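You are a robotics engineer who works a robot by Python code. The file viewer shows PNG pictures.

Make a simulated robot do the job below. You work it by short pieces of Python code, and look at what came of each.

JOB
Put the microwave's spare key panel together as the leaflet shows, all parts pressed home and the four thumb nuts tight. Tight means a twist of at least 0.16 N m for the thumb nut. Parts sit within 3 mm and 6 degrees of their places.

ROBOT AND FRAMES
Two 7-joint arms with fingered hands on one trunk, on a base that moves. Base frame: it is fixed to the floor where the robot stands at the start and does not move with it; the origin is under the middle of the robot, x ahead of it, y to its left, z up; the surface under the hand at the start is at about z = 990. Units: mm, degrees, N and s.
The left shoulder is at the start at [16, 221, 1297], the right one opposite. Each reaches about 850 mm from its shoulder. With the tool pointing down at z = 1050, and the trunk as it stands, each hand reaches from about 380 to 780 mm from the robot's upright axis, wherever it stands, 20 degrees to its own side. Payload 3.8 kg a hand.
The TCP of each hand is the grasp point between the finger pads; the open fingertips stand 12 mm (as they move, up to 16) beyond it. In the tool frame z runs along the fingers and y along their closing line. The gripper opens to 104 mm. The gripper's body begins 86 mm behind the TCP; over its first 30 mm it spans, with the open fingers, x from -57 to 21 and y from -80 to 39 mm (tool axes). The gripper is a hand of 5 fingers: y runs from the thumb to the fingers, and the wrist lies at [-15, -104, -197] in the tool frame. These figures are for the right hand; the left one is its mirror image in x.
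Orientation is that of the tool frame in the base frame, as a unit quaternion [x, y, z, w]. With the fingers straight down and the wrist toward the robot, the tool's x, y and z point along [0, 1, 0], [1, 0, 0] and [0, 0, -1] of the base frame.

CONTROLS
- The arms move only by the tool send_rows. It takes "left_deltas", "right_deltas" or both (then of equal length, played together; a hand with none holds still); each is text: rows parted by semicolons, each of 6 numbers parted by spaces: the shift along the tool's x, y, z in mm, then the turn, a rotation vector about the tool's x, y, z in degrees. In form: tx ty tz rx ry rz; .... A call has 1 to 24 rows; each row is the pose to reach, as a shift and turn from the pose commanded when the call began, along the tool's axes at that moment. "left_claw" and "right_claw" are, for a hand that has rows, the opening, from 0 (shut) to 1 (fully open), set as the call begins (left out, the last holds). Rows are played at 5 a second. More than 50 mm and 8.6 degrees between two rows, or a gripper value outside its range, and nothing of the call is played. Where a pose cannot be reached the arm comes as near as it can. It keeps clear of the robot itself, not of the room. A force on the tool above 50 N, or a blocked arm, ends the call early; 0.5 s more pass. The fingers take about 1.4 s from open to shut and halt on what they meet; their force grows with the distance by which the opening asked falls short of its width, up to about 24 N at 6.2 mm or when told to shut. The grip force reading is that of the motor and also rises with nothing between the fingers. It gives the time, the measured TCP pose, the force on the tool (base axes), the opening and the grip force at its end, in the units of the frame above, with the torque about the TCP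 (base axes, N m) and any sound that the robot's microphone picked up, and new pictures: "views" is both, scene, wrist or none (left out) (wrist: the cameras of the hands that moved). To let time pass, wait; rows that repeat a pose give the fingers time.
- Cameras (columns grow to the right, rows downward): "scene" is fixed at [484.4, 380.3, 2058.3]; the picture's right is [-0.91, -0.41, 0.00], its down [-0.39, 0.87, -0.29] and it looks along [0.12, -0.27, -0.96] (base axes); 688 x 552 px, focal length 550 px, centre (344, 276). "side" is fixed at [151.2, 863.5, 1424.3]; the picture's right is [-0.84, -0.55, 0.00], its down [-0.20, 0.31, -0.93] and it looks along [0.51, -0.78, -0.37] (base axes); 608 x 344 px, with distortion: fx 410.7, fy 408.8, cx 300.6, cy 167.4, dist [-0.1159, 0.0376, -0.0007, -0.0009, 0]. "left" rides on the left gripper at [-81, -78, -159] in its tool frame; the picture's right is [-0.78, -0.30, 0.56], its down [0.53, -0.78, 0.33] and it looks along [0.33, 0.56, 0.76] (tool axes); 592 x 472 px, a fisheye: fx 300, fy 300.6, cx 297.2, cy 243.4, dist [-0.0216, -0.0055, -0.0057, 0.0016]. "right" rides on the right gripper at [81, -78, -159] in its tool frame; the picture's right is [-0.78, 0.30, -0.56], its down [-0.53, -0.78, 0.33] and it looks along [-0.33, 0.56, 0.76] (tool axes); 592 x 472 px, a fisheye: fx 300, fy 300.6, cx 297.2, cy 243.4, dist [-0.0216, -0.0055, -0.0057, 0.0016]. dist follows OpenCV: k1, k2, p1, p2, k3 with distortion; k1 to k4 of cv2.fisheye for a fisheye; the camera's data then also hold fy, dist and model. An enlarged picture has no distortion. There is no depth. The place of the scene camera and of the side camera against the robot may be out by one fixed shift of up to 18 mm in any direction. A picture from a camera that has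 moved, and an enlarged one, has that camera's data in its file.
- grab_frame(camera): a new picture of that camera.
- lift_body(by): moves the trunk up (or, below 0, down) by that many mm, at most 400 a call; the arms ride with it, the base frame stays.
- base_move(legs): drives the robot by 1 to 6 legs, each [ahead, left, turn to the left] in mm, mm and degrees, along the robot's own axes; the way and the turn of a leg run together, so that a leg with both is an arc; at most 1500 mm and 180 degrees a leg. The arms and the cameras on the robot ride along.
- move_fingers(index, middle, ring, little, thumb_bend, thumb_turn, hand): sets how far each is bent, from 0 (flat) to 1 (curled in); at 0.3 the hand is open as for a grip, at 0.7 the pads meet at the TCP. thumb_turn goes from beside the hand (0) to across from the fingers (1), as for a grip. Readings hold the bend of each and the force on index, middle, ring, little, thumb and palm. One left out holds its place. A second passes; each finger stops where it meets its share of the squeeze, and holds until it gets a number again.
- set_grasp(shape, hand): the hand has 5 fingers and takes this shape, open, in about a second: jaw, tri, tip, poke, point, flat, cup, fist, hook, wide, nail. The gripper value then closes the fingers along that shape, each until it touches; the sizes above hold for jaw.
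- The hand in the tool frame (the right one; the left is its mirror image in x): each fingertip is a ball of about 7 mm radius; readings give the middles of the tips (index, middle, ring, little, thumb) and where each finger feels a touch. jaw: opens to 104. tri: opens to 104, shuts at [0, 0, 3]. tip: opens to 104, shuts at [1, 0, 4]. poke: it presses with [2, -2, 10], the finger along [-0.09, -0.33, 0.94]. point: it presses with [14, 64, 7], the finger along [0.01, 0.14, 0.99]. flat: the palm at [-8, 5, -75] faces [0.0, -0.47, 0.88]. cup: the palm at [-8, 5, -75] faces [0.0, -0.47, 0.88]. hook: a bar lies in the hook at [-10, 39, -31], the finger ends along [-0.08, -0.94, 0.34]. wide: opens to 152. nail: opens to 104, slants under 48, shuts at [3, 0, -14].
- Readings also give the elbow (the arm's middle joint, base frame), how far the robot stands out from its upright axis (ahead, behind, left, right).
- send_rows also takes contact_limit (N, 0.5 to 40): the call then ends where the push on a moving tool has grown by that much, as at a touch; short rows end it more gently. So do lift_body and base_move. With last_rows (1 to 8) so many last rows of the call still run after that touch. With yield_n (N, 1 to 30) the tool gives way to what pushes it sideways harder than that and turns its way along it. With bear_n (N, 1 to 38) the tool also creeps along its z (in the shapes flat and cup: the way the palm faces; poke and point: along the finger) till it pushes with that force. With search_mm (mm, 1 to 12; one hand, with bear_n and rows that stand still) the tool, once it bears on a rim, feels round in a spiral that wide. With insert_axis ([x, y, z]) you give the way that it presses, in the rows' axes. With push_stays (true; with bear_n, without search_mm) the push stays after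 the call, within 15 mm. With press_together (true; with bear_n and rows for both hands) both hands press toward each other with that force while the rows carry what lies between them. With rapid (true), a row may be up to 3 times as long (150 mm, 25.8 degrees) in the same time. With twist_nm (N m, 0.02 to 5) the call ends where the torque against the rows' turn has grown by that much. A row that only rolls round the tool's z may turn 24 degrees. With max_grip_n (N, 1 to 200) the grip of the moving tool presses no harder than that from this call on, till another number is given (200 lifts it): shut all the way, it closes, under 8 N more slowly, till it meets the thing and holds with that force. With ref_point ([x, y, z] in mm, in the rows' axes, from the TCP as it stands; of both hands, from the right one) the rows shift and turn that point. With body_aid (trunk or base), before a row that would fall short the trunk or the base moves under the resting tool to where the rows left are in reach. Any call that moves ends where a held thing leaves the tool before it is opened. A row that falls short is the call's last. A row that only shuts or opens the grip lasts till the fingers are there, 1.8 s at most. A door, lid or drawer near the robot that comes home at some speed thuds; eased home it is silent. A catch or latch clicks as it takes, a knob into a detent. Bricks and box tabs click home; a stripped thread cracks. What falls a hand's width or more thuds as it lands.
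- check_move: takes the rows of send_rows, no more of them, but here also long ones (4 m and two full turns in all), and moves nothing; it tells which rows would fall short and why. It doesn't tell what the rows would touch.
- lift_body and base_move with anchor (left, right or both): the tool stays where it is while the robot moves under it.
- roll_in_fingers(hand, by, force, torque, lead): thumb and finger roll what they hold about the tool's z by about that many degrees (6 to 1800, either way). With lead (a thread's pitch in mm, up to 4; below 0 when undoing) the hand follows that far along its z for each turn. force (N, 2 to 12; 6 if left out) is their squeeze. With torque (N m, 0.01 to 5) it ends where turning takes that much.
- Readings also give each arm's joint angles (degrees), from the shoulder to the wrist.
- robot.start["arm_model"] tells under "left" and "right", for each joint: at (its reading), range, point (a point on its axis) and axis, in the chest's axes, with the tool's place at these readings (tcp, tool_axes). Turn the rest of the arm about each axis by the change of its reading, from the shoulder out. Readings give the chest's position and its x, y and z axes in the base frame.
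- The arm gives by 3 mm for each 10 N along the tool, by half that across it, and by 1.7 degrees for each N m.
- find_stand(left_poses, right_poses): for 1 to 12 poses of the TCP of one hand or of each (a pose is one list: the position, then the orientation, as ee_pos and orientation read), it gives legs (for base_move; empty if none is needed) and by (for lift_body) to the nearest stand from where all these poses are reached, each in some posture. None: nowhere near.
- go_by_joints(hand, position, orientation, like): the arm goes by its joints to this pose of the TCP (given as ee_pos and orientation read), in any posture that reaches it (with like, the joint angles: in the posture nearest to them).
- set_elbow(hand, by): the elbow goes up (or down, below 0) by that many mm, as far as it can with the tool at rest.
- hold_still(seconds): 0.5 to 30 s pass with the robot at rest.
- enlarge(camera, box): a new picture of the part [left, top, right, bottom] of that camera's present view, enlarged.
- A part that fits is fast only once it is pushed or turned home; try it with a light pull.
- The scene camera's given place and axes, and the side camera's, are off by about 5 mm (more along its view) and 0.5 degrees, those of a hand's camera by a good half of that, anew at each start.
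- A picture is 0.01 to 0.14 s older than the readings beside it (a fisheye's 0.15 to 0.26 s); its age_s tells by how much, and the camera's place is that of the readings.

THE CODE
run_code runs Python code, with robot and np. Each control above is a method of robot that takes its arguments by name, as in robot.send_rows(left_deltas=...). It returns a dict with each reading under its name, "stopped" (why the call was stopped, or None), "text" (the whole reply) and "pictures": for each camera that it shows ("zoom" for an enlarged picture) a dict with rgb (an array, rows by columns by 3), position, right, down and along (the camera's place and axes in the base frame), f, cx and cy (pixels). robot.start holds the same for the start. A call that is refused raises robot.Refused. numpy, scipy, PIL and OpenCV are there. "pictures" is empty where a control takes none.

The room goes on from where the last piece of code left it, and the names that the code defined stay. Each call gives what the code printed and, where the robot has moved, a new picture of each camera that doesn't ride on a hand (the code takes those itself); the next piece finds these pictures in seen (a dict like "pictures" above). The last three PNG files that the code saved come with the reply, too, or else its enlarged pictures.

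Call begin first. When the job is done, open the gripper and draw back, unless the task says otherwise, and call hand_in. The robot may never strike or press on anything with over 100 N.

Request:
begin()

```text
The code runs in /workdir/runs/start0.
time_s: 0.0
left_ee_pos: [442.4, 211.4, 1219.8]
left_orientation: [0.707, 0.707, 0.0, 0.001]
left_contact_force: [0.1, -0.1, -0.8]
left_moment: [-0.02, 0.04, 0.0]
left_gripper_width: 103.7
left_gripper_force: 0.1
left_shape: jaw
left_bend: [0.3, 0.3, 0.3, 0.3, 0.3, 0.97]
left_finger forces: [0.0, 0.0, 0.0, 0.0, 0.0, 0.0]
left_fingertips: [[-5.4, 57.7, 3.0], [11.3, 59.2, 4.1], [27.8, 60.6, 0.4], [42.7, 56.8, -18.9], [-0.1, -58.6, 1.6]]
left_joint angles: [57.9, 50.7, -28.8, 124.2, 56.8, -106.7, 45.9]
left_elbow: [192.9, 436.1, 1208.8]
right_ee_pos: [574.7, -162.4, 1287.3]
right_orientation: [0.708, 0.707, 0.0, 0.0]
right_contact_force: [-0.3, 0.7, 0.1]
right_moment: [-0.02, 0.03, 0.03]
right_gripper_width: 103.7
right_gripper_force: 0.0
right_shape: jaw
right_bend: [0.3, 0.3, 0.3, 0.3, 0.3, 0.97]
right_finger forces: [0.1, 0.1, 0.0, 0.1, 0.1, 0.0]
right_fingertips: [[6.4, 58.0, 3.5], [-10.8, 59.4, 4.2], [-28.3, 59.2, -0.2], [-43.3, 56.7, -19.5], [-0.1, -59.4, 2.2]]
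right_joint angles: [69.0, 6.8, -13.6, 86.7, 14.0, -115.0, 14.5]
right_elbow: [296.8, -249.2, 1215.4]
trunk travel left (down, up): [-368.0, 88.0]
robot x, y, heading: [-1.7, 1.5, 0.1]
stands out: [650.0, 320.0, 518.0, 308.0]
chest position: [-22.9, 0.5, 1297.5]
chest axes: [[0.9998, 0.0, -0.0223], [0.0, 1.0, -0.0001], [0.0223, 0.0001, 0.9998]]
at 0 s; pictures: scene, side
```

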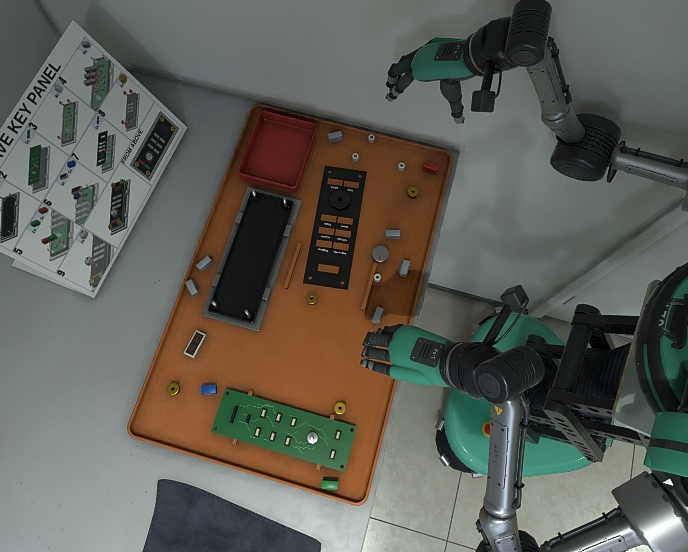

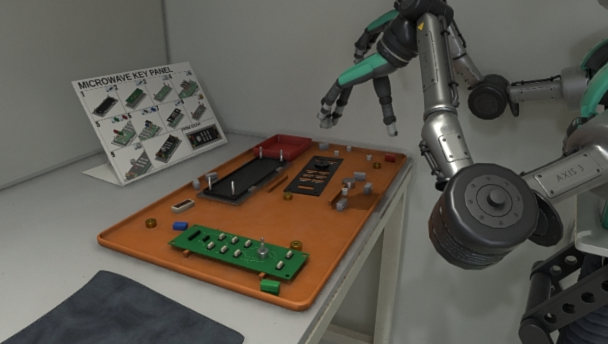

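```python
from PIL import Image
import os
def save(p, name):
    Image.fromarray(np.asarray(p['rgb']).astype(np.uint8)).save(name)
r = robot.enlarge(camera='side', box=[60,55,240,195]); save(r['pictures']['zoom'],'a.png'); print(r['pictures']['zoom']['rgb'].shape, {k:v for k,v in r['pictures']['zoom'].items() if k!='rgb'})
r = robot.enlarge(camera='scene', box=[0,10,200,310]); save(r['pictures']['zoom'],'b.png')
print(r['text'])
print(robot.start.keys())
print(robot.start['arm_model'])
```

```text
(346, 608, 3) {'position': array([ 151.2,  863.5, 1424.3]), 'right': array([-0.8382, -0.5454,  0.    ]), 'down': array([-0.1996,  0.3067, -0.9307]), 'along': array([ 0.5076, -0.78  , -0.3659]), 'f': 966.9, 'cx': 671.4, 'cy': 277.5, 'age_s': 0.036}
1.84 times; it has an f, cx and cy of its own
dict_keys(['stopped', 'text', 'time_s', 'left_ee_pos', 'left_orientation', 'left_contact_force', 'left_moment', 'left_gripper_width', 'left_gripper_force', 'left_shape', 'left_bend', 'left_finger forces', 'left_fingertips', 'left_joint angles', 'left_elbow', 'right_ee_pos', 'right_orientation', 'right_contact_force', 'right_moment', 'right_gripper_width', 'right_gripper_force', 'right_shape', 'right_bend', 'right_finger forces', 'right_fingertips', 'right_joint angles', 'right_elbow', 'trunk travel left (down, up)', 'robot x, y, heading', 'stands out', 'chest position', 'chest axes', 'pictures', 'arm_model'])
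{'left': {'at': [57.89, 50.73, -28.8, 124.21, 56.76, -106.74, 45.89], 'range': [[-66.0, 170.0], [-23.0, 147.0], [-147.0, 147.0], [2.0, 144.0], [-164.0, 164.0], [-115.0, 115.0], [-172.0, 172.0]], 'point': [[39.7, 152.0, 0.3], [39.7, 221.0, 0.3], [86.7, 288.9, -29.2], [219.4, 438.1, -81.8], [281.7, 379.8, -13.9], [358.6, 226.5, 128.6], [392.7, 226.5, 85.5]], 'axis': [[0.0, -1.0, -0.0001], [0.5313, 0.0, 0.8472], [-0.5362, -0.7742, 0.3362], [0.3189, -0.5546, -0.7686], [-0.3448, 0.6875, -0.6391], [-0.5636, -0.6961, -0.4447], [-0.6195, 0.0, 0.785]], 'slides': [False, False, False, False, False, False, False], 'tcp': [467.4, 211.5, -66.2], 'tool_axes': [[-0.0001, 1.0, -0.0001], [0.9998, 0.0001, 0.0223], [0.0223, -0.0001, -0.9998]]}, 'right': {'at': [68.99, 6.76, -13.65, 86.74, 13.98, -115.04, 14.53], 'range': [[-66.0, 170.0], [-23.0, 147.0], [-147.0, 147.0], [2.0, 144.0], [-164.0, 164.0], [-115.0, 115.0], [-172.0, 172.0]], 'point': [[39.7, -152.1, 0.2], [39.7, -221.2, 0.2], [120.9, -231.5, -30.9], [321.5, -248.6, -77.1], [393.0, -228.6, 2.7], [488.0, -177.9, 198.0], [522.1, -177.9, 154.9]], 'axis': [[0.0, -1.0, -0.0001], [-0.3583, 0.0, -0.9336], [0.9271, -0.1177, -0.3559], [-0.0222, -0.965, 0.2612], [0.4262, 0.2272, 0.8756], [0.1969, -0.968, 0.1554], [0.6195, 0.0, -0.785]], 'slides': [False, False, False, False, False, False, False], 'tcp': [596.9, -162.9, 3.2], 'tool_axes': [[0.0001, 1.0, 0.0], [0.9998, -0.0001, 0.0223], [0.0223, 0.0, -0.9998]]}}
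at 0 s; pictures: a.png, b.png
```

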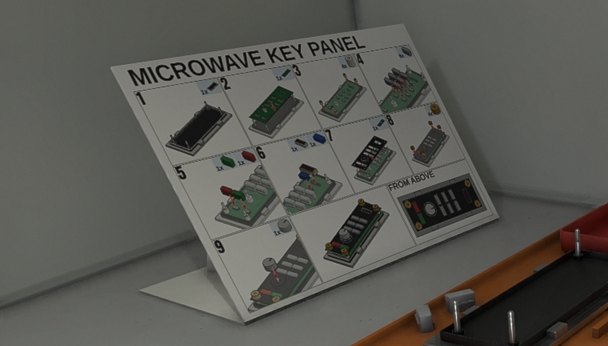

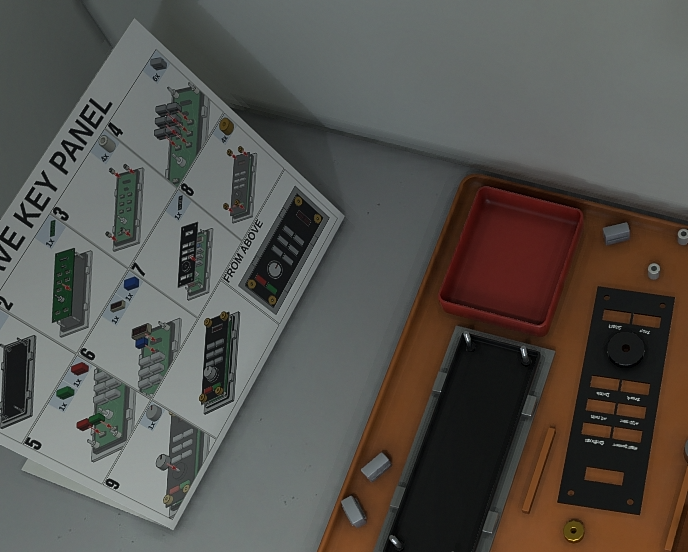

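```python
def zoom(cam, box, name=None):
    r = robot.enlarge(camera=cam, box=[int(b) for b in box]); p=r['pictures']['zoom']
    if name: save(p,name)
    return p
zoom('side',[70,65,171,122],'a.png')
zoom('side',[140,60,241,117],'b.png')
zoom('side',[85,105,186,162],'c.png')
```

```text
at 0 s; pictures: a.png, b.png, c.png
```

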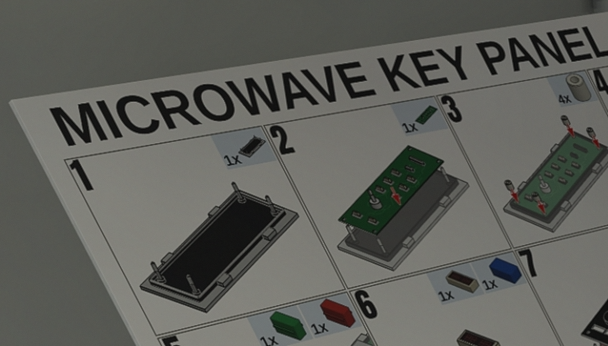

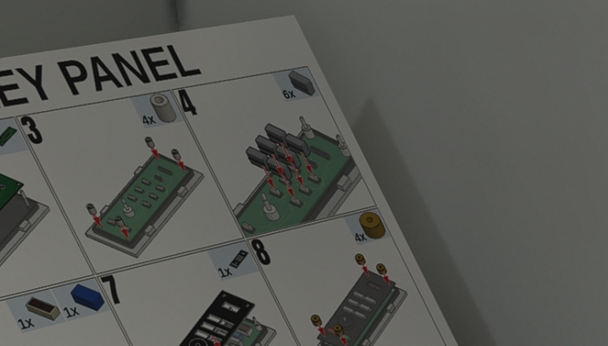

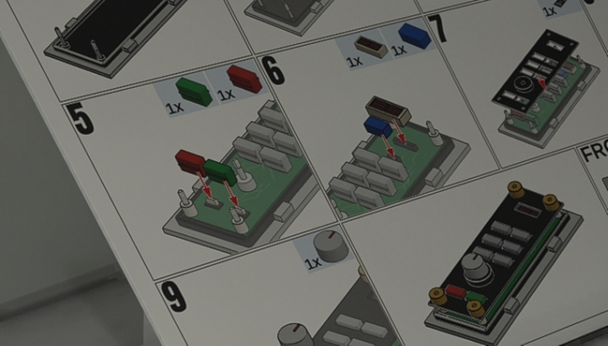

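```python
zoom('scene',[50,40,165,132],'a.png')
zoom('scene',[0,110,115,202],'b.png')
zoom('scene',[10,190,125,282],'c.png')
```

```text
at 0 s; pictures: a.png, b.png, c.png
```

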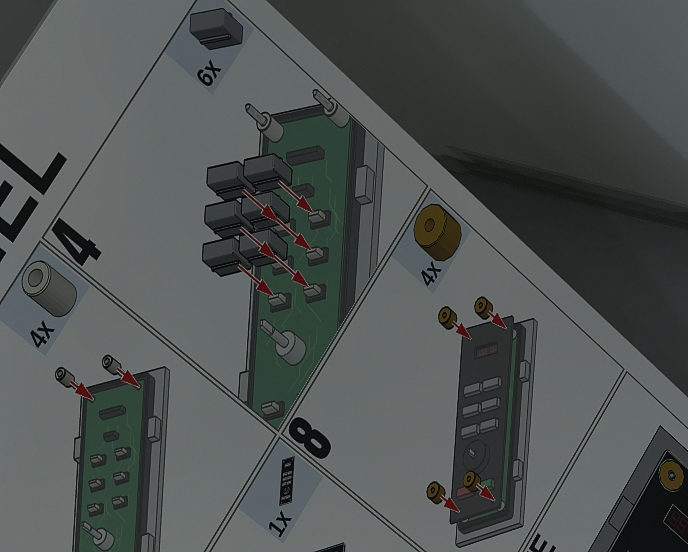

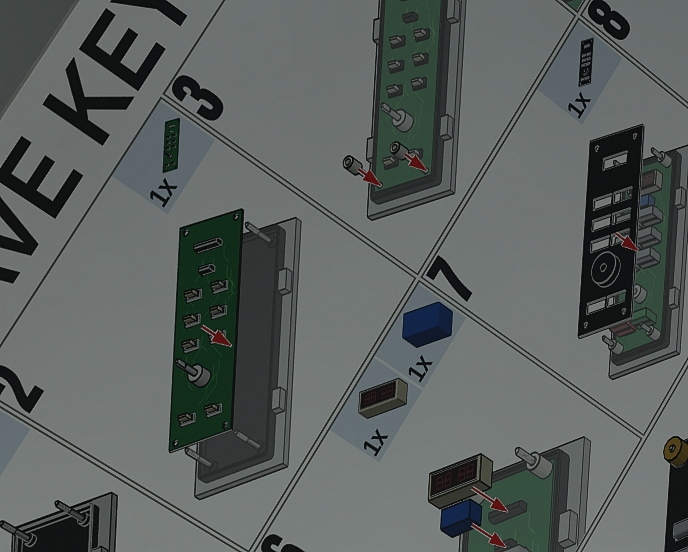

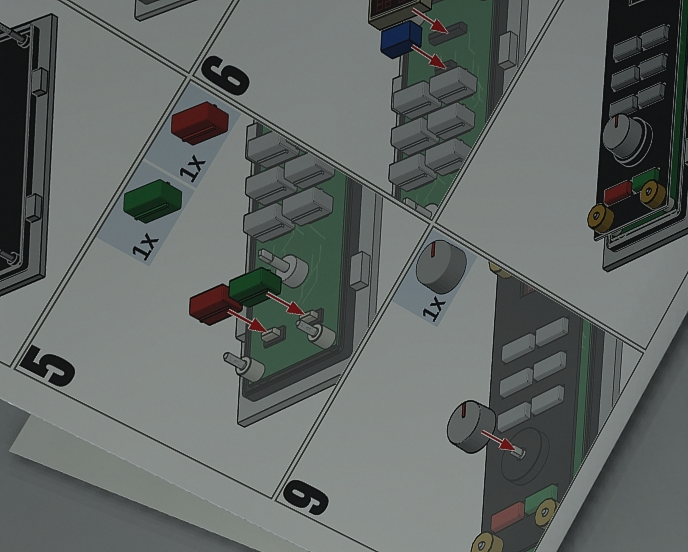

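```python
zoom('scene',[90,100,205,192],'a.png')
zoom('scene',[230,100,460,284],'b.png')
zoom('scene',[120,320,370,520],'c.png')
```

```text
at 0 s; pictures: a.png, b.png, c.png
```

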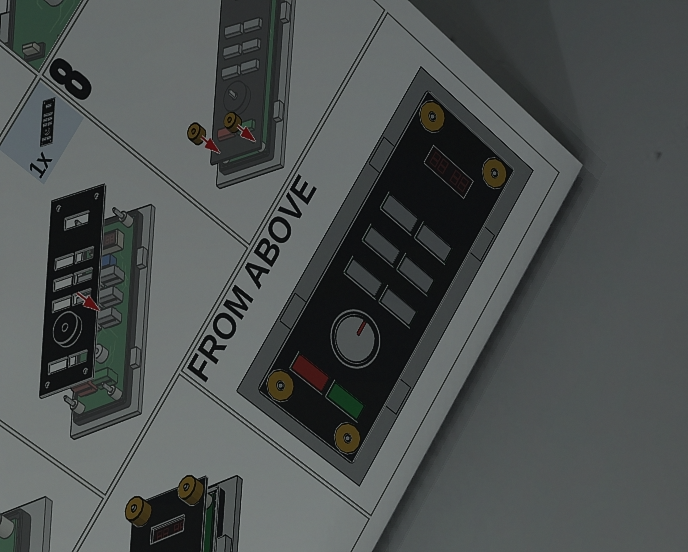

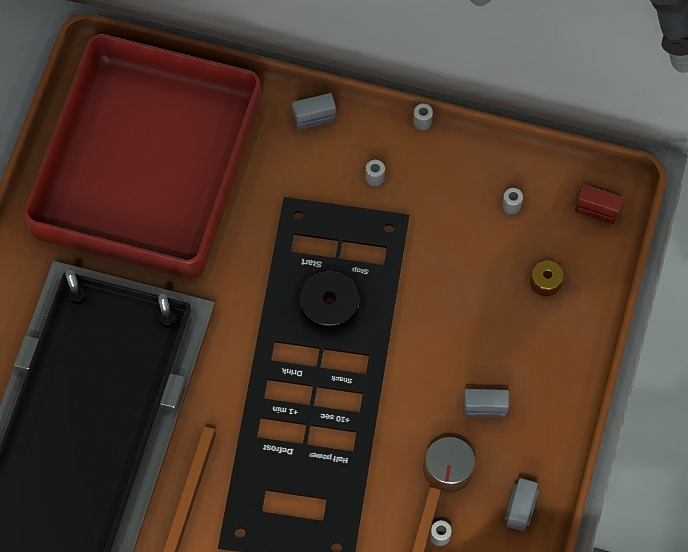

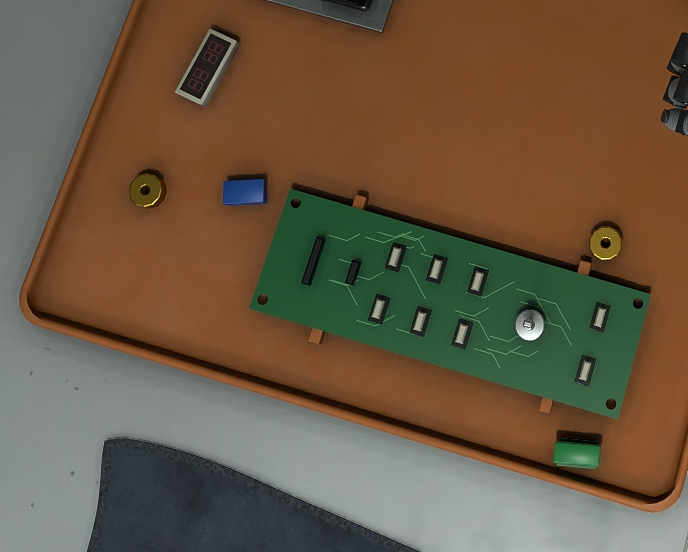

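```python
zoom('scene',[175,170,325,340],'a.png')
zoom('scene',[300,220,430,335],'b.png')
zoom('side',[150,135,330,237],'c.png')
```

```text
at 0 s; pictures: a.png, b.png, c.png
```

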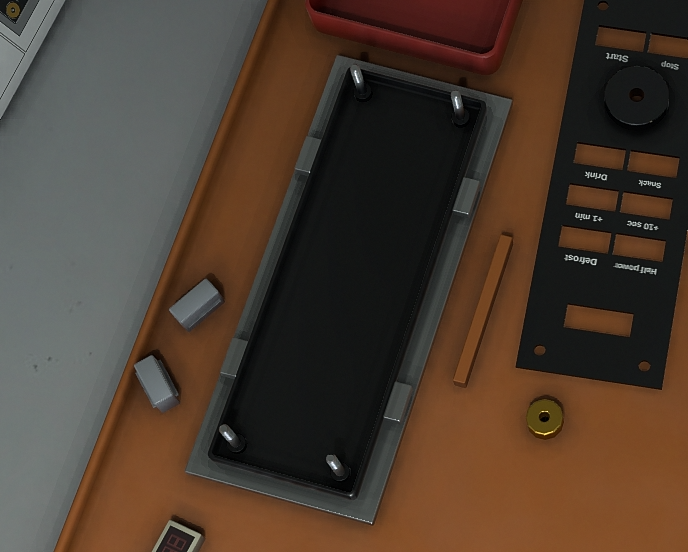

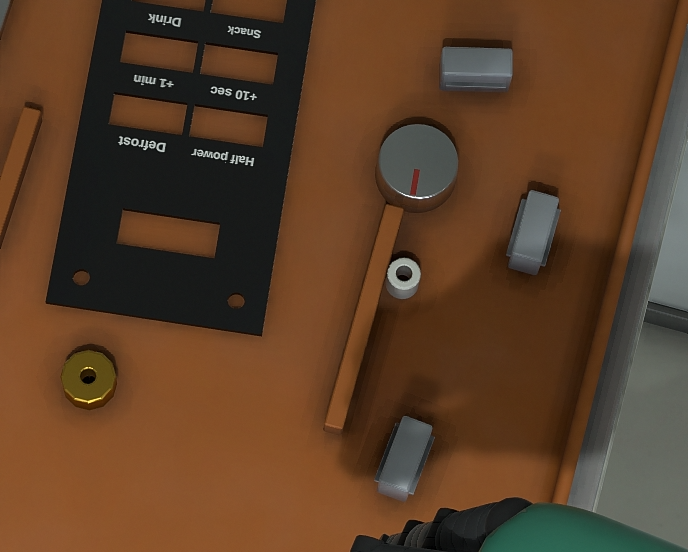

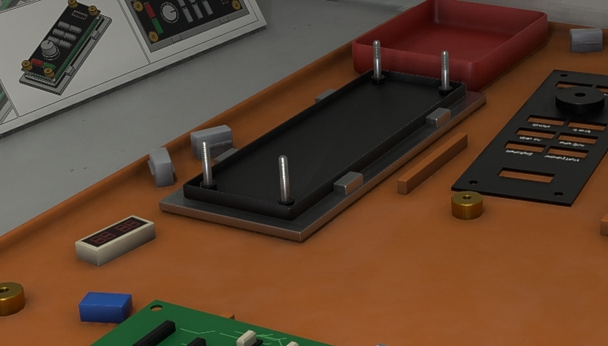

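```python
zoom('side',[160,205,320,296],'a.png')
zoom('side',[280,135,410,215],'b.png')
zoom('side',[180,160,281,217],'c.png')
```

```text
at 0 s; pictures: a.png, b.png, c.png
```

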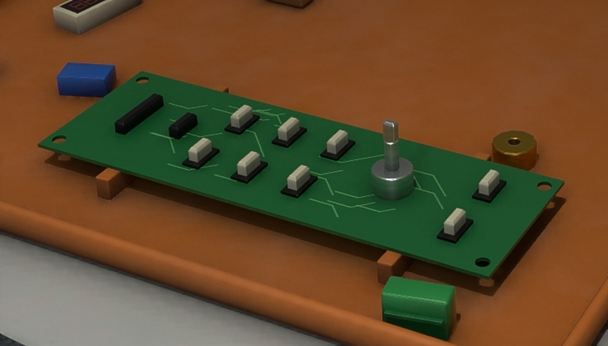

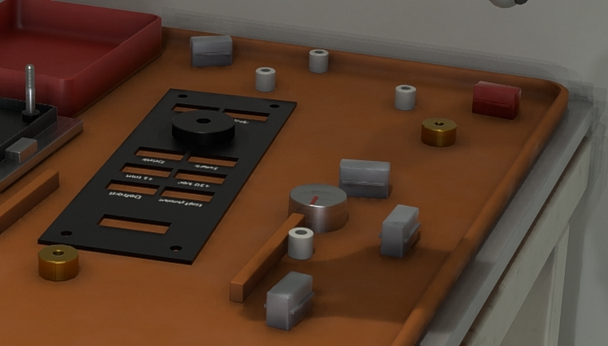

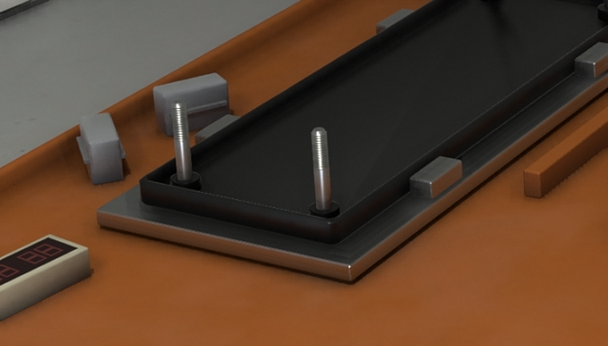

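```python
import cv2
from scipy.spatial.transform import Rotation as Rot
np.set_printoptions(precision=2, suppress=True, linewidth=160)
def camR(p):
    R=np.array([p['right'],p['down'],p['along']],float)
    u,s,vt=np.linalg.svd(R); return u@vt
def proj(p, X):
    X=np.atleast_2d(np.asarray(X,float))
    c=(X-np.asarray(p['position']))@camR(p).T
    fx=p['f']; fy=p.get('fy',fx)
    x=c[:,0]/c[:,2]; y=c[:,1]/c[:,2]
    d=p.get('dist')
    if d is not None:
        if 'fish' in str(p.get('model')):
            r=np.hypot(c[:,0],c[:,1]); th=np.arctan2(r,c[:,2])
            thd=th*(1+d[0]*th**2+d[1]*th**4+d[2]*th**6+d[3]*th**8)
            x=c[:,0]/np.maximum(r,1e-9)*thd; y=c[:,1]/np.maximum(r,1e-9)*thd
        else:
            r2=x*x+y*y; k=1+d[0]*r2+d[1]*r2**2+d[4]*r2**3
            x,y=x*k+2*d[2]*x*y+d[3]*(r2+2*x*x), y*k+d[2]*(r2+2*y*y)+2*d[3]*x*y
    return np.stack([fx*x+p['cx'],fy*y+p['cy']],1)
def ray(p,u,v):
    fx=p['f']; fy=p.get('fy',fx); d=p.get('dist')
    if d is None: c=np.array([(u-p['cx'])/fx,(v-p['cy'])/fy,1])
    else:
        K=np.array([[fx,0,p['cx']],[0,fy,p['cy']],[0,0,1.]])
        pt=np.array([[[u,v]]],float)
        q=cv2.fisheye.undistortPoints(pt,K,np.array(d,float)) if 'fish' in str(p.get('model')) else cv2.undistortPoints(pt,K,np.array(d,float))
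        c=np.array([q[0,0,0],q[0,0,1],1])
    w=camR(p).T@c
    return np.asarray(p['position'],float), w/np.linalg.norm(w)
def onz(p,u,v,z):
    o,w=ray(p,u,v); return o+w*(z-o[2])/w[2]
def tri(obs):
    A=np.zeros((3,3));b=np.zeros(3);rs=[]
    for p,u,v in obs:
        o,w=ray(p,u,v); M=np.eye(3)-np.outer(w,w); A+=M;b+=M@o; rs.append((o,M))
    X=np.linalg.solve(A,b); return X,[round(float(np.linalg.norm(M@(X-o))),2) for o,M in rs]
def ortho(p,x0,x1,y0,y1,z,s,grid=None):
    # picture up = +x, picture right = -y
    H=int((x1-x0)*s);W=int((y1-y0)*s)
    xs=x1-(np.arange(H)+.5)/s; ys=y1-(np.arange(W)+.5)/s
    Y,X=np.meshgrid(ys,xs)
    uv=proj(p,np.stack([X.ravel(),Y.ravel(),np.full(X.size,z)],1)).astype(np.float32).reshape(H,W,2)
    im=cv2.remap(np.asarray(p['rgb']).astype(np.uint8),uv[...,0],uv[...,1],cv2.INTER_CUBIC)
    if grid:
        im=im.copy()
        for x in np.arange(np.ceil(x0/grid)*grid,x1,grid):
            r=int((x1-x)*s); ov=im.copy(); cv2.line(ov,(0,r),(W,r),(255,255,0),1); im=cv2.addWeighted(ov,.35,im,.65,0); cv2.putText(im,'%g'%x,(2,r-2),0,.4,(255,255,0),1)
        for y in np.arange(np.ceil(y0/grid)*grid,y1,grid):
            c=int((y1-y)*s); ov=im.copy(); cv2.line(ov,(c,0),(c,H),(255,255,0),1); im=cv2.addWeighted(ov,.35,im,.65,0); cv2.putText(im,'%g'%y,(c+2,12),0,.4,(255,255,0),1)
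    return im
def sv(im,name): Image.fromarray(im).save(name)
S=robot.grab_frame(camera='scene')['pictures']['scene']
print({k:v for k,v in S.items() if k!='rgb'})
sv(ortho(S,380,1100,-300,600,990,1.2,50),'a.png')
L=robot.grab_frame(camera='left')['pictures']['left']; save(L,'b.png'); print({k:v for k,v in L.items() if k!='rgb'})
Rr=robot.grab_frame(camera='right')['pictures']['right']; save(Rr,'c.png')
```

```text
{'position': array([ 484.4,  380.3, 2058.3]), 'right': array([-0.91, -0.41,  0.  ]), 'down': array([-0.39,  0.87, -0.29]), 'along': array([ 0.12, -0.27, -0.96]), 'f': 549.6, 'cx': 344.0, 'cy': 276.0, 'age_s': 0.043}
{'position': array([ 363.9,  130.5, 1381.3]), 'right': array([-0.3 , -0.78, -0.56]), 'down': array([-0.78,  0.54, -0.33]), 'along': array([ 0.56,  0.33, -0.76]), 'f': 300.0, 'cx': 297.2, 'cy': 243.4, 'fy': 300.6, 'dist': array([-0.02, -0.01, -0.01,  0.  ]), 'model': 'fisheye', 'age_s': 0.18}
at 0 s; pictures: a.png, b.png, c.png
```

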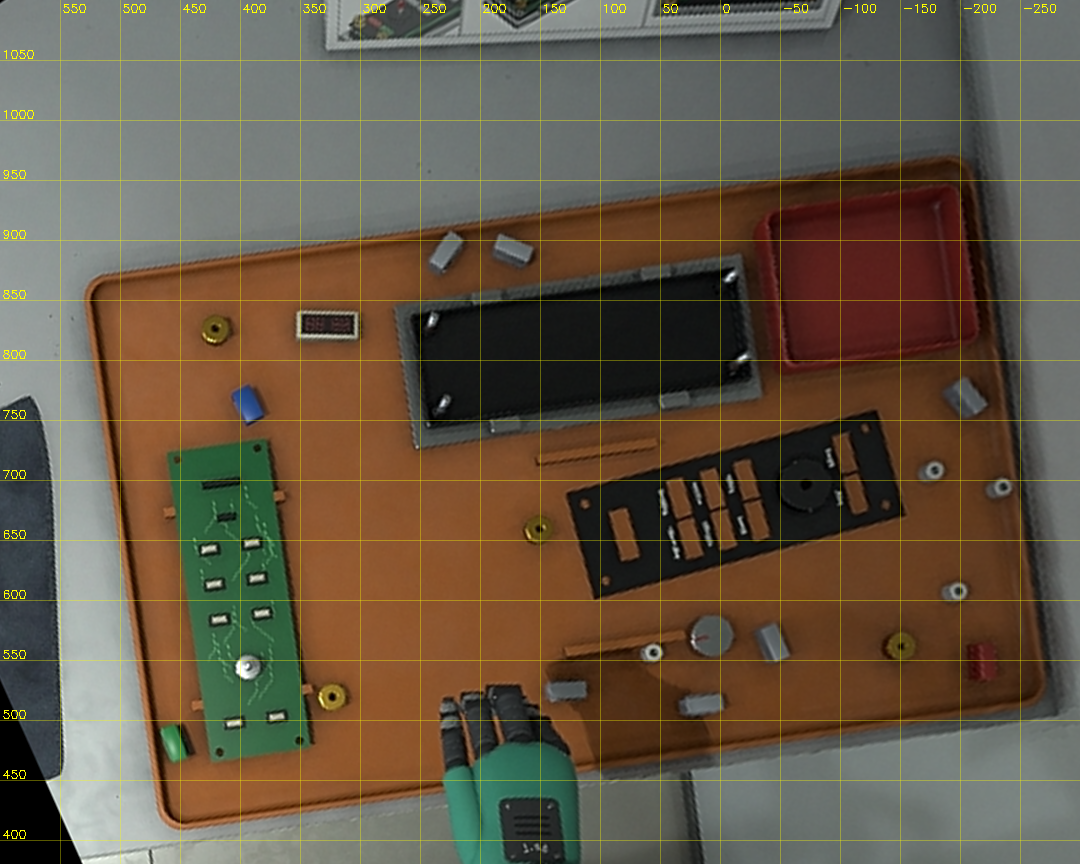

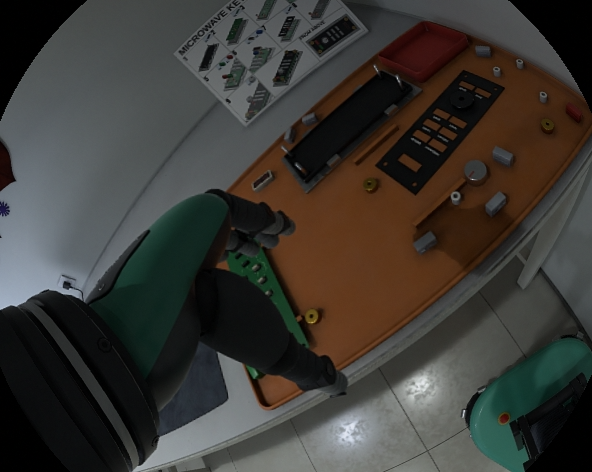

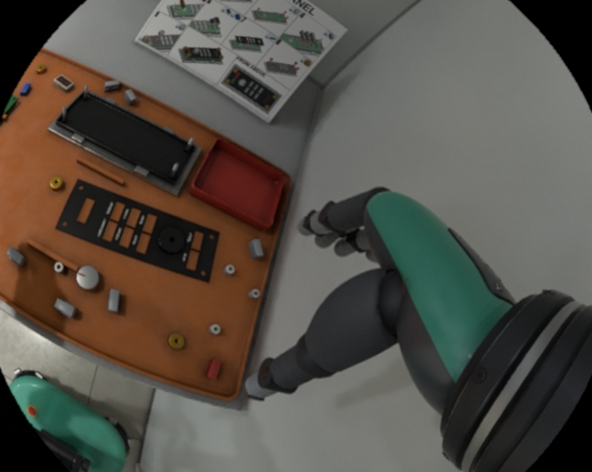

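```python
np.set_printoptions(precision=3, suppress=True, linewidth=160)
def bright(im,g=0.6): return (255*(np.asarray(im)/255.)**g).astype(np.uint8)
sv(bright(ortho(S,-400,900,-600,700,0,0.7,100)),'a.png')
p=zoom('left',[330,130,592,472]); sv(bright(p['rgb']),'b.png')
p=zoom('side',[250,140,608,344]); sv(bright(p['rgb']),'c.png')
SD=robot.grab_frame(camera='side')['pictures']['side']
print({k:v for k,v in SD.items() if k!='rgb'})
```

```text
{'position': array([ 151.2,  863.5, 1424.3]), 'right': array([-0.838, -0.545,  0.   ]), 'down': array([-0.2  ,  0.307, -0.931]), 'along': array([ 0.508, -0.78 , -0.366]), 'f': 410.7, 'cx': 300.6, 'cy': 167.4, 'fy': 408.8, 'dist': array([-0.116,  0.038, -0.001, -0.001,  0.   ]), 'model': 'radial', 'age_s': 0.036}
at 0 s; pictures: a.png, b.png, c.png
```

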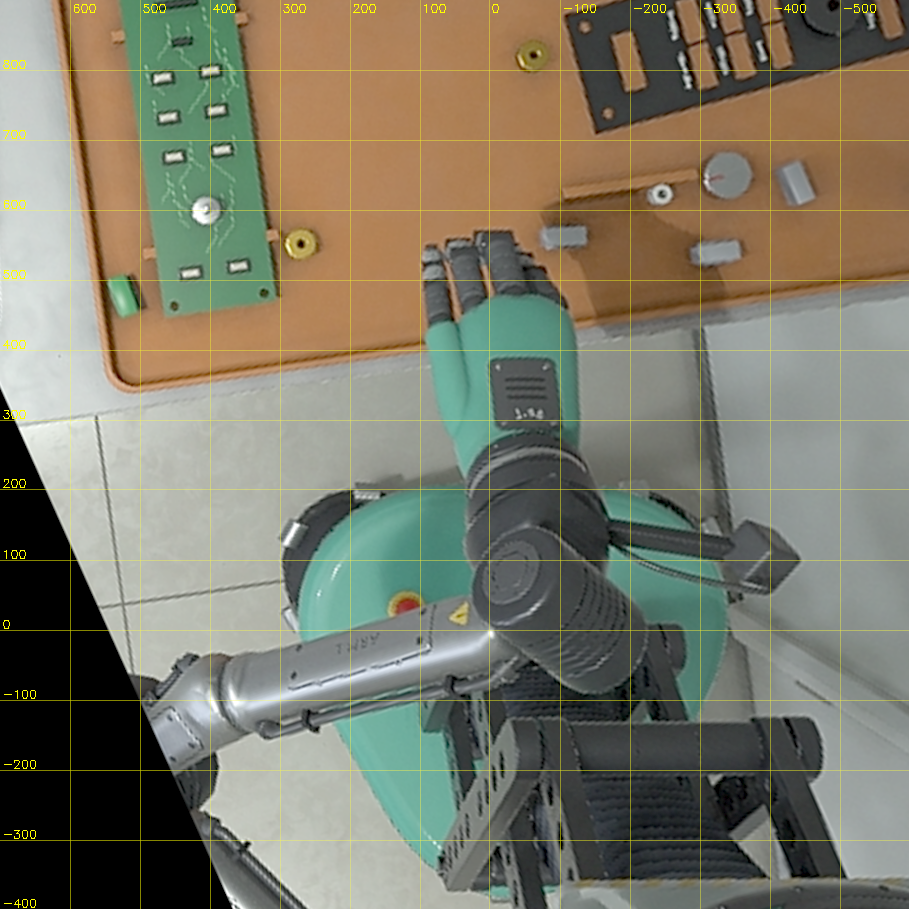

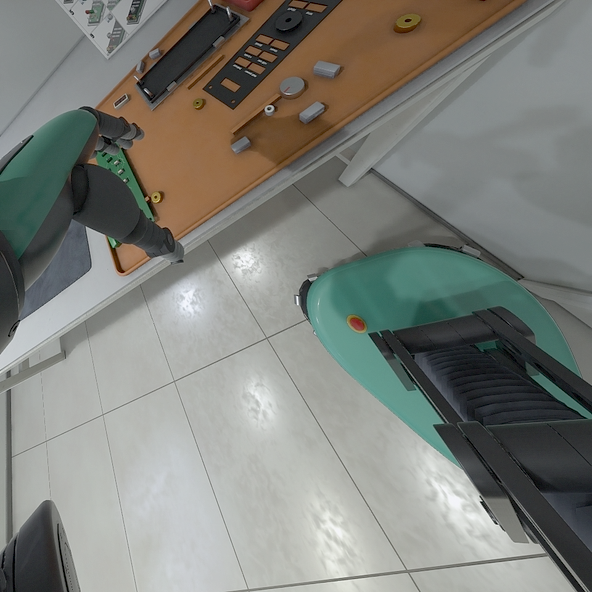

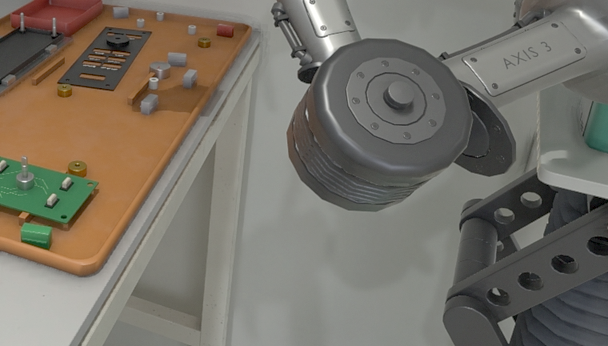

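```python
import time
p=zoom('right',[170,230,310,410],'a.png'); print({k:v for k,v in p.items() if k!='rgb'}, p['rgb'].shape)
p=zoom('right',[40,70,210,205]); sv(bright(p['rgb']),'b.png')
p=zoom('left',[270,55,430,200]); sv(bright(p['rgb']),'c.png')
```

```text
{'position': array([ 496.2,  -81.6, 1447.2]), 'right': array([ 0.297, -0.776,  0.555]), 'down': array([-0.776, -0.535, -0.333]), 'along': array([ 0.556, -0.332, -0.762]), 'f': 815.4, 'cx': 487.6, 'cy': 38.8, 'age_s': 0.184} (592, 592, 3)
at 0 s; pictures: a.png, b.png, c.png
```

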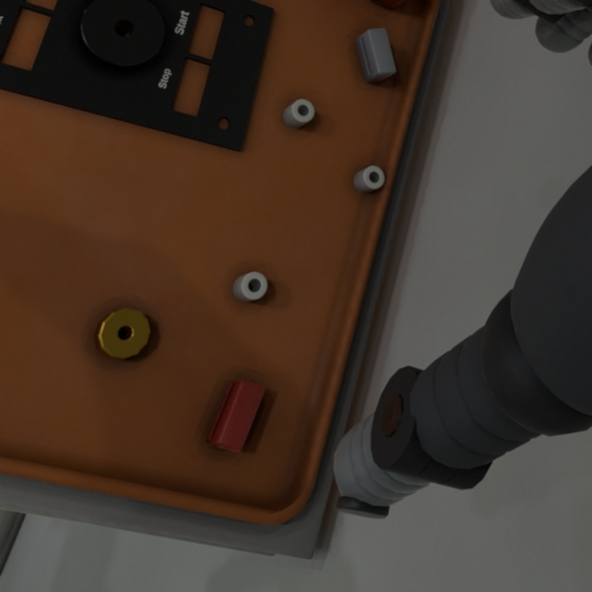

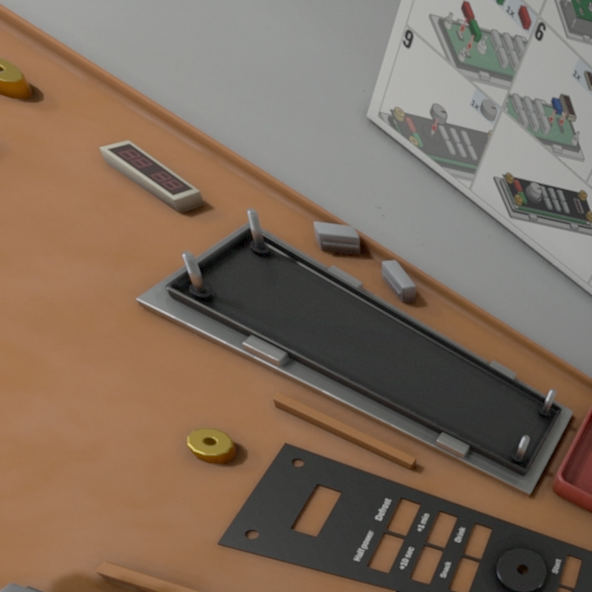

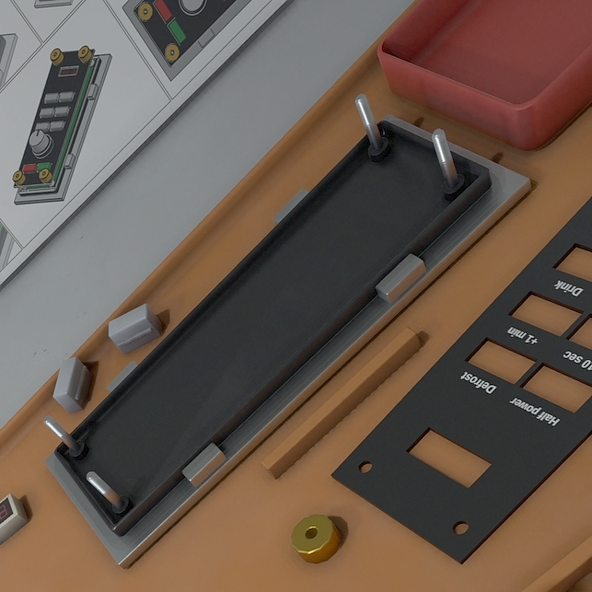

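```python
ST={'r':robot.start}
def upd(r):
    ST['r']=r
    if r.get('stopped'): print('STOPPED:',r['stopped'])
    return r
def pose(h,r=None):
    r=r or ST['r']; return np.array(r[h+'_ee_pos'],float), Rot.from_quat(r[h+'_orientation'])
def show(h=None,r=None):
    r=r or ST['r']
    for hh in ([h] if h else ['left','right']):
        print(hh,'pos',np.array(r[hh+'_ee_pos']),'q',r[hh+'_orientation'],'F',r[hh+'_contact_force'],'w',r[hh+'_gripper_width'],'J',r[hh+'_joint angles'],'elb',r[hh+'_elbow'])
    print('base',r['robot x, y, heading'],'chest',r['chest position'],'out',r['stands out'])
r=upd(robot.base_move(legs=[[0,150,0],[0,0,8],[120,42,0]]))
print(r['text'])
```

```text
time_s: 3.5
left_ee_pos: [517.3, 477.4, 1222.5]
left_orientation: [0.656, 0.754, 0.001, 0.001]
left_contact_force: [-0.2, -0.2, 0.1]
left_moment: [0.03, -0.02, 0.01]
left_gripper_width: 103.7
left_gripper_force: 0.1
left_shape: jaw
left_bend: [0.3, 0.3, 0.3, 0.3, 0.3, 0.97]
left_finger forces: [0.0, 0.1, 0.0, 0.0, 0.0, 0.1]
left_fingertips: [[-5.4, 57.7, 3.0], [11.3, 59.2, 4.1], [27.8, 60.6, 0.4], [42.7, 56.8, -18.9], [-0.1, -58.6, 1.6]]
left_joint angles: [57.9, 50.7, -28.8, 124.2, 56.8, -106.7, 45.9]
left_elbow: [243.7, 667.6, 1211.6]
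right_ee_pos: [699.1, 125.3, 1288.0]
right_orientation: [0.656, 0.755, 0.001, 0.0]
right_contact_force: [-0.8, 0.0, 0.2]
right_moment: [0.02, -0.04, -0.03]
right_gripper_width: 103.7
right_gripper_force: 0.0
right_shape: jaw
right_bend: [0.3, 0.3, 0.3, 0.3, 0.3, 0.97]
right_finger forces: [0.0, 0.0, 0.0, 0.0, 0.0, 0.0]
right_fingertips: [[6.4, 58.0, 3.5], [-10.8, 59.4, 4.2], [-28.3, 59.2, -0.2], [-43.3, 56.7, -19.5], [-0.1, -59.4, 2.2]]
right_joint angles: [69.0, 6.8, -13.6, 86.7, 14.0, -115.1, 14.5]
right_elbow: [439.2, 4.1, 1212.3]
trunk travel left (down, up): [-368.0, 88.0]
robot x, y, heading: [110.1, 208.0, 8.2]
stands out: [647.0, 376.0, 516.0, 351.0]
chest position: [85.3, 203.5, 1298.4]
chest axes: [[0.99, 0.1394, -0.0197], [-0.1394, 0.9902, 0.001], [0.0197, 0.0018, 0.9998]]
at 4 s; pictures: scene, side
```

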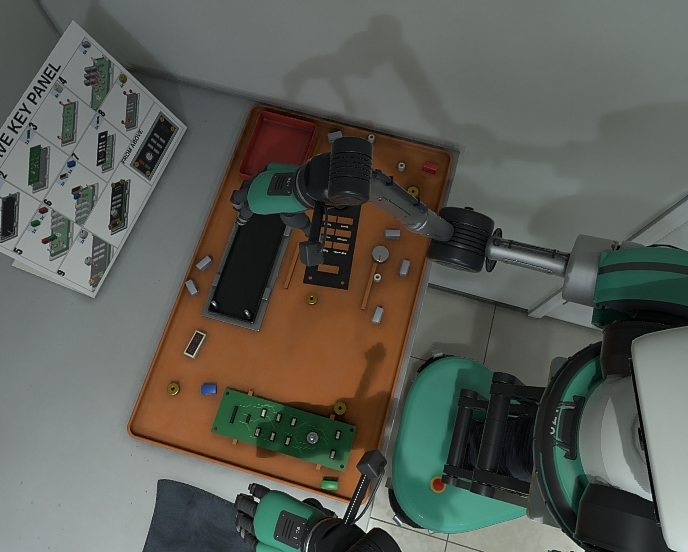

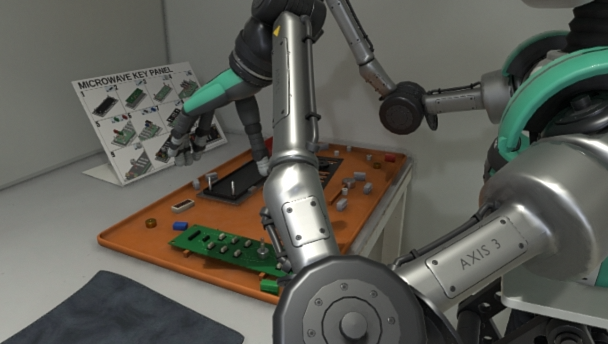

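```python
from scipy.optimize import least_squares
AM=robot.start['arm_model']
TH=np.radians(8.0); RT=Rot.from_euler('z',TH)
def T2B(p): return RT.apply(np.array(p,float))
def B2T(p): return RT.inv().apply(np.array(p,float))
def fk_chest(h,q):
    m=AM[h]; R=np.eye(3); t=np.zeros(3); pts=[]
    for i in range(7):
        a=np.array(m['axis'][i]); a=a/np.linalg.norm(a); p=np.array(m['point'][i])
        pts.append(R@p+t)
        Ri=Rot.from_rotvec(a*np.radians(q[i]-m['at'][i])).as_matrix()
        t=R@(p-Ri@p)+t; R=R@Ri
    return R@np.array(m['tcp'])+t, R@np.array(m['tool_axes']).T, np.array(pts)
def chest(r=None):
    r=r or ST['r']; return np.array(r['chest position']), np.array(r['chest axes']).T
def fk(h,q,ch=None):
    c,C=ch or chest(); p,R,pts=fk_chest(h,q); return C@p+c, C@R, pts@C.T+c
for h in ['left','right']:
    p,R,pts=fk(h,ST['r'][h+'_joint angles']); print(h,p,ST['r'][h+'_ee_pos'],pts[3],ST['r'][h+'_elbow'])
def ik(h,pos,R,q0=None,ch=None,w=0.02,margin=3):
    m=AM[h]; rg=np.array(m['range']); lo=rg[:,0]+margin; hi=rg[:,1]-margin
    q0=np.clip(np.array(q0 if q0 is not None else ST['r'][h+'_joint angles'],float),lo+.1,hi-.1)
    def f(q):
        p,Rq,_=fk(h,q,ch)
        return np.r_[p-pos, 200*(Rot.from_matrix(Rq)*R.inv()).as_rotvec(), w*(q-q0)]
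    s=least_squares(f,q0,bounds=(lo,hi)); e=f(s.x)
    return s.x,np.linalg.norm(e[:3]),np.degrees(np.linalg.norm(e[3:6])/200)
R0=Rot.from_matrix(np.array([[0,1,0],[1,0,0],[0,0,-1.]]).T)
def down(yaw):  # yaw of tool y against the table's u axis
    return Rot.from_euler('z',np.radians(yaw)+TH)*R0
S=seen['scene']
for z in [600,800,900,1000]: print(z,B2T(onz(S,457,420,z)),B2T(onz(S,488,410,z)))
print('edge',B2T(onz(S,362,552,985)),B2T(onz(S,459,152,985)))
L=robot.grab_frame(camera='left')['pictures']['left']; sv(bright(L['rgb']),'a.png')
Rr=robot.grab_frame(camera='right')['pictures']['right']; sv(bright(Rr['rgb']),'b.png')
```

```text
left [ 517.325  477.586 1223.294] [517.3, 477.4, 1222.5] [ 239.947  667.658 1212.701] [243.7, 667.6, 1211.6]
right [ 698.988  124.799 1289.557] [699.1, 125.3, 1288.0] [ 436.749    1.788 1214.796] [439.2, 4.1, 1212.3]
600 [270.226 171.301 600.   ] [198.764 124.723 600.   ]
800 [306.211 190.211 800.   ] [244.55  150.021 800.   ]
900 [324.204 199.666 900.   ] [267.443 162.67  900.   ]
1000 [ 342.197  209.121 1000.   ] [ 290.336  175.319 1000.   ]
edge [451.641 475.368 985.   ] [ 459.759 -350.116  985.   ]
at 4 s; pictures: a.png, b.png
```

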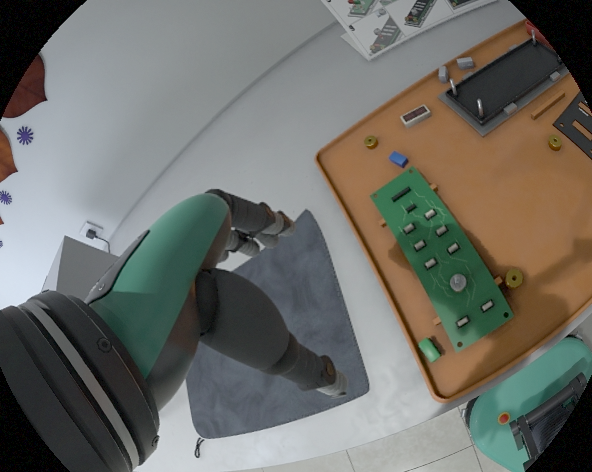

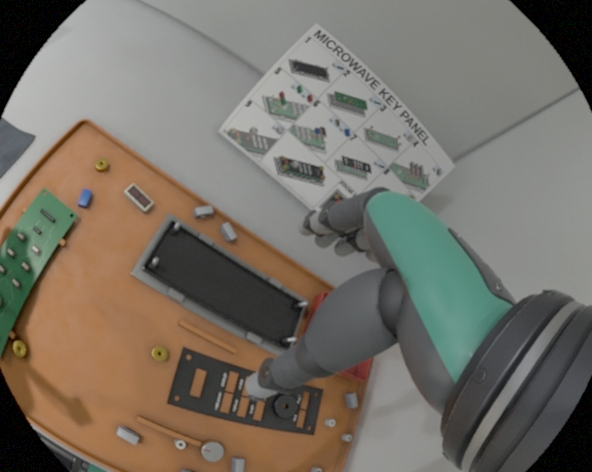

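```python
def camT(p):
    q=dict(p)
    for k in ['position','right','down','along']: q[k]=B2T(p[k])
    return q
S0=camT(robot.start['pictures']['scene'])
sv(ortho(S0,440,960,-380,480,992,1.5,50),'a.png')
c,C=chest()
def chestat(du,dv,dz=0): return (c+T2B([du,dv,dz]),C)
ch=chestat(78,0)
def reach(h,u,v,z,ch,yaws=range(-90,181,15)):
    ok=[]
    for y in yaws:
        best=None
        for q0 in ([[50,-30,20,90,-30,-70,-20],[50,20,-10,80,10,-70,10]] if h=='right' else [[50,30,-20,90,30,-70,20]]):
            q,e,a=ik(h,T2B([u,v,z]),down(y),q0,ch)
            if e<1 and a<.5: best=q;break
        if best is not None: ok.append(y)
    return ok
for nm,(u,v) in dict(hc=(823,10),hl=(857,130),hr=(857,-110),pcb=(647,325),spw=(655,-321),red=(510,-290),knob=(565,-70),key=(505,-55),keyfar=(912,105),nutfar=(872,312),disp=(865,210),green=(535,385)).items():
    print(nm,'R',reach('right',u,v,1010,ch,range(-90,181,30)),'L',reach('left',u,v,1010,ch,range(-180,91,30)))
```

```text
hc R [-90, -60, -30, 0, 30, 60, 90] L [-30]
hl R [-60, -30, 0, 30, 60] L [-60, -30, 0]
hr R [-90, -60, -30, 0, 30, 60] L []
pcb R [-60, -30, 0, 30, 60, 90, 120, 150] L [-180, -150, -120, -90, -60, -30, 0, 30, 60, 90]
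spw R [-90, -60, -30, 0, 30, 60, 90, 120, 180] L []
red R [-90, -60, -30, 0, 30, 60, 90, 120, 150, 180] L []
knob R [-60, 30, 60, 90, 120, 150] L [-120, -90, -60, -30]
key R [60, 90, 120, 150] L [-150, -120, -90, -60, -30, 0]
keyfar R [-30, 0, 30] L []
nutfar R [] L [-60, -30, 0, 30, 60]
disp R [-30, 0, 30, 60] L [-60, -30, 0, 30]
green R [0, 30, 60, 90, 120, 150] L [-180, -150, -120, -90, -60, 60]
at 4 s; pictures: a.png
```

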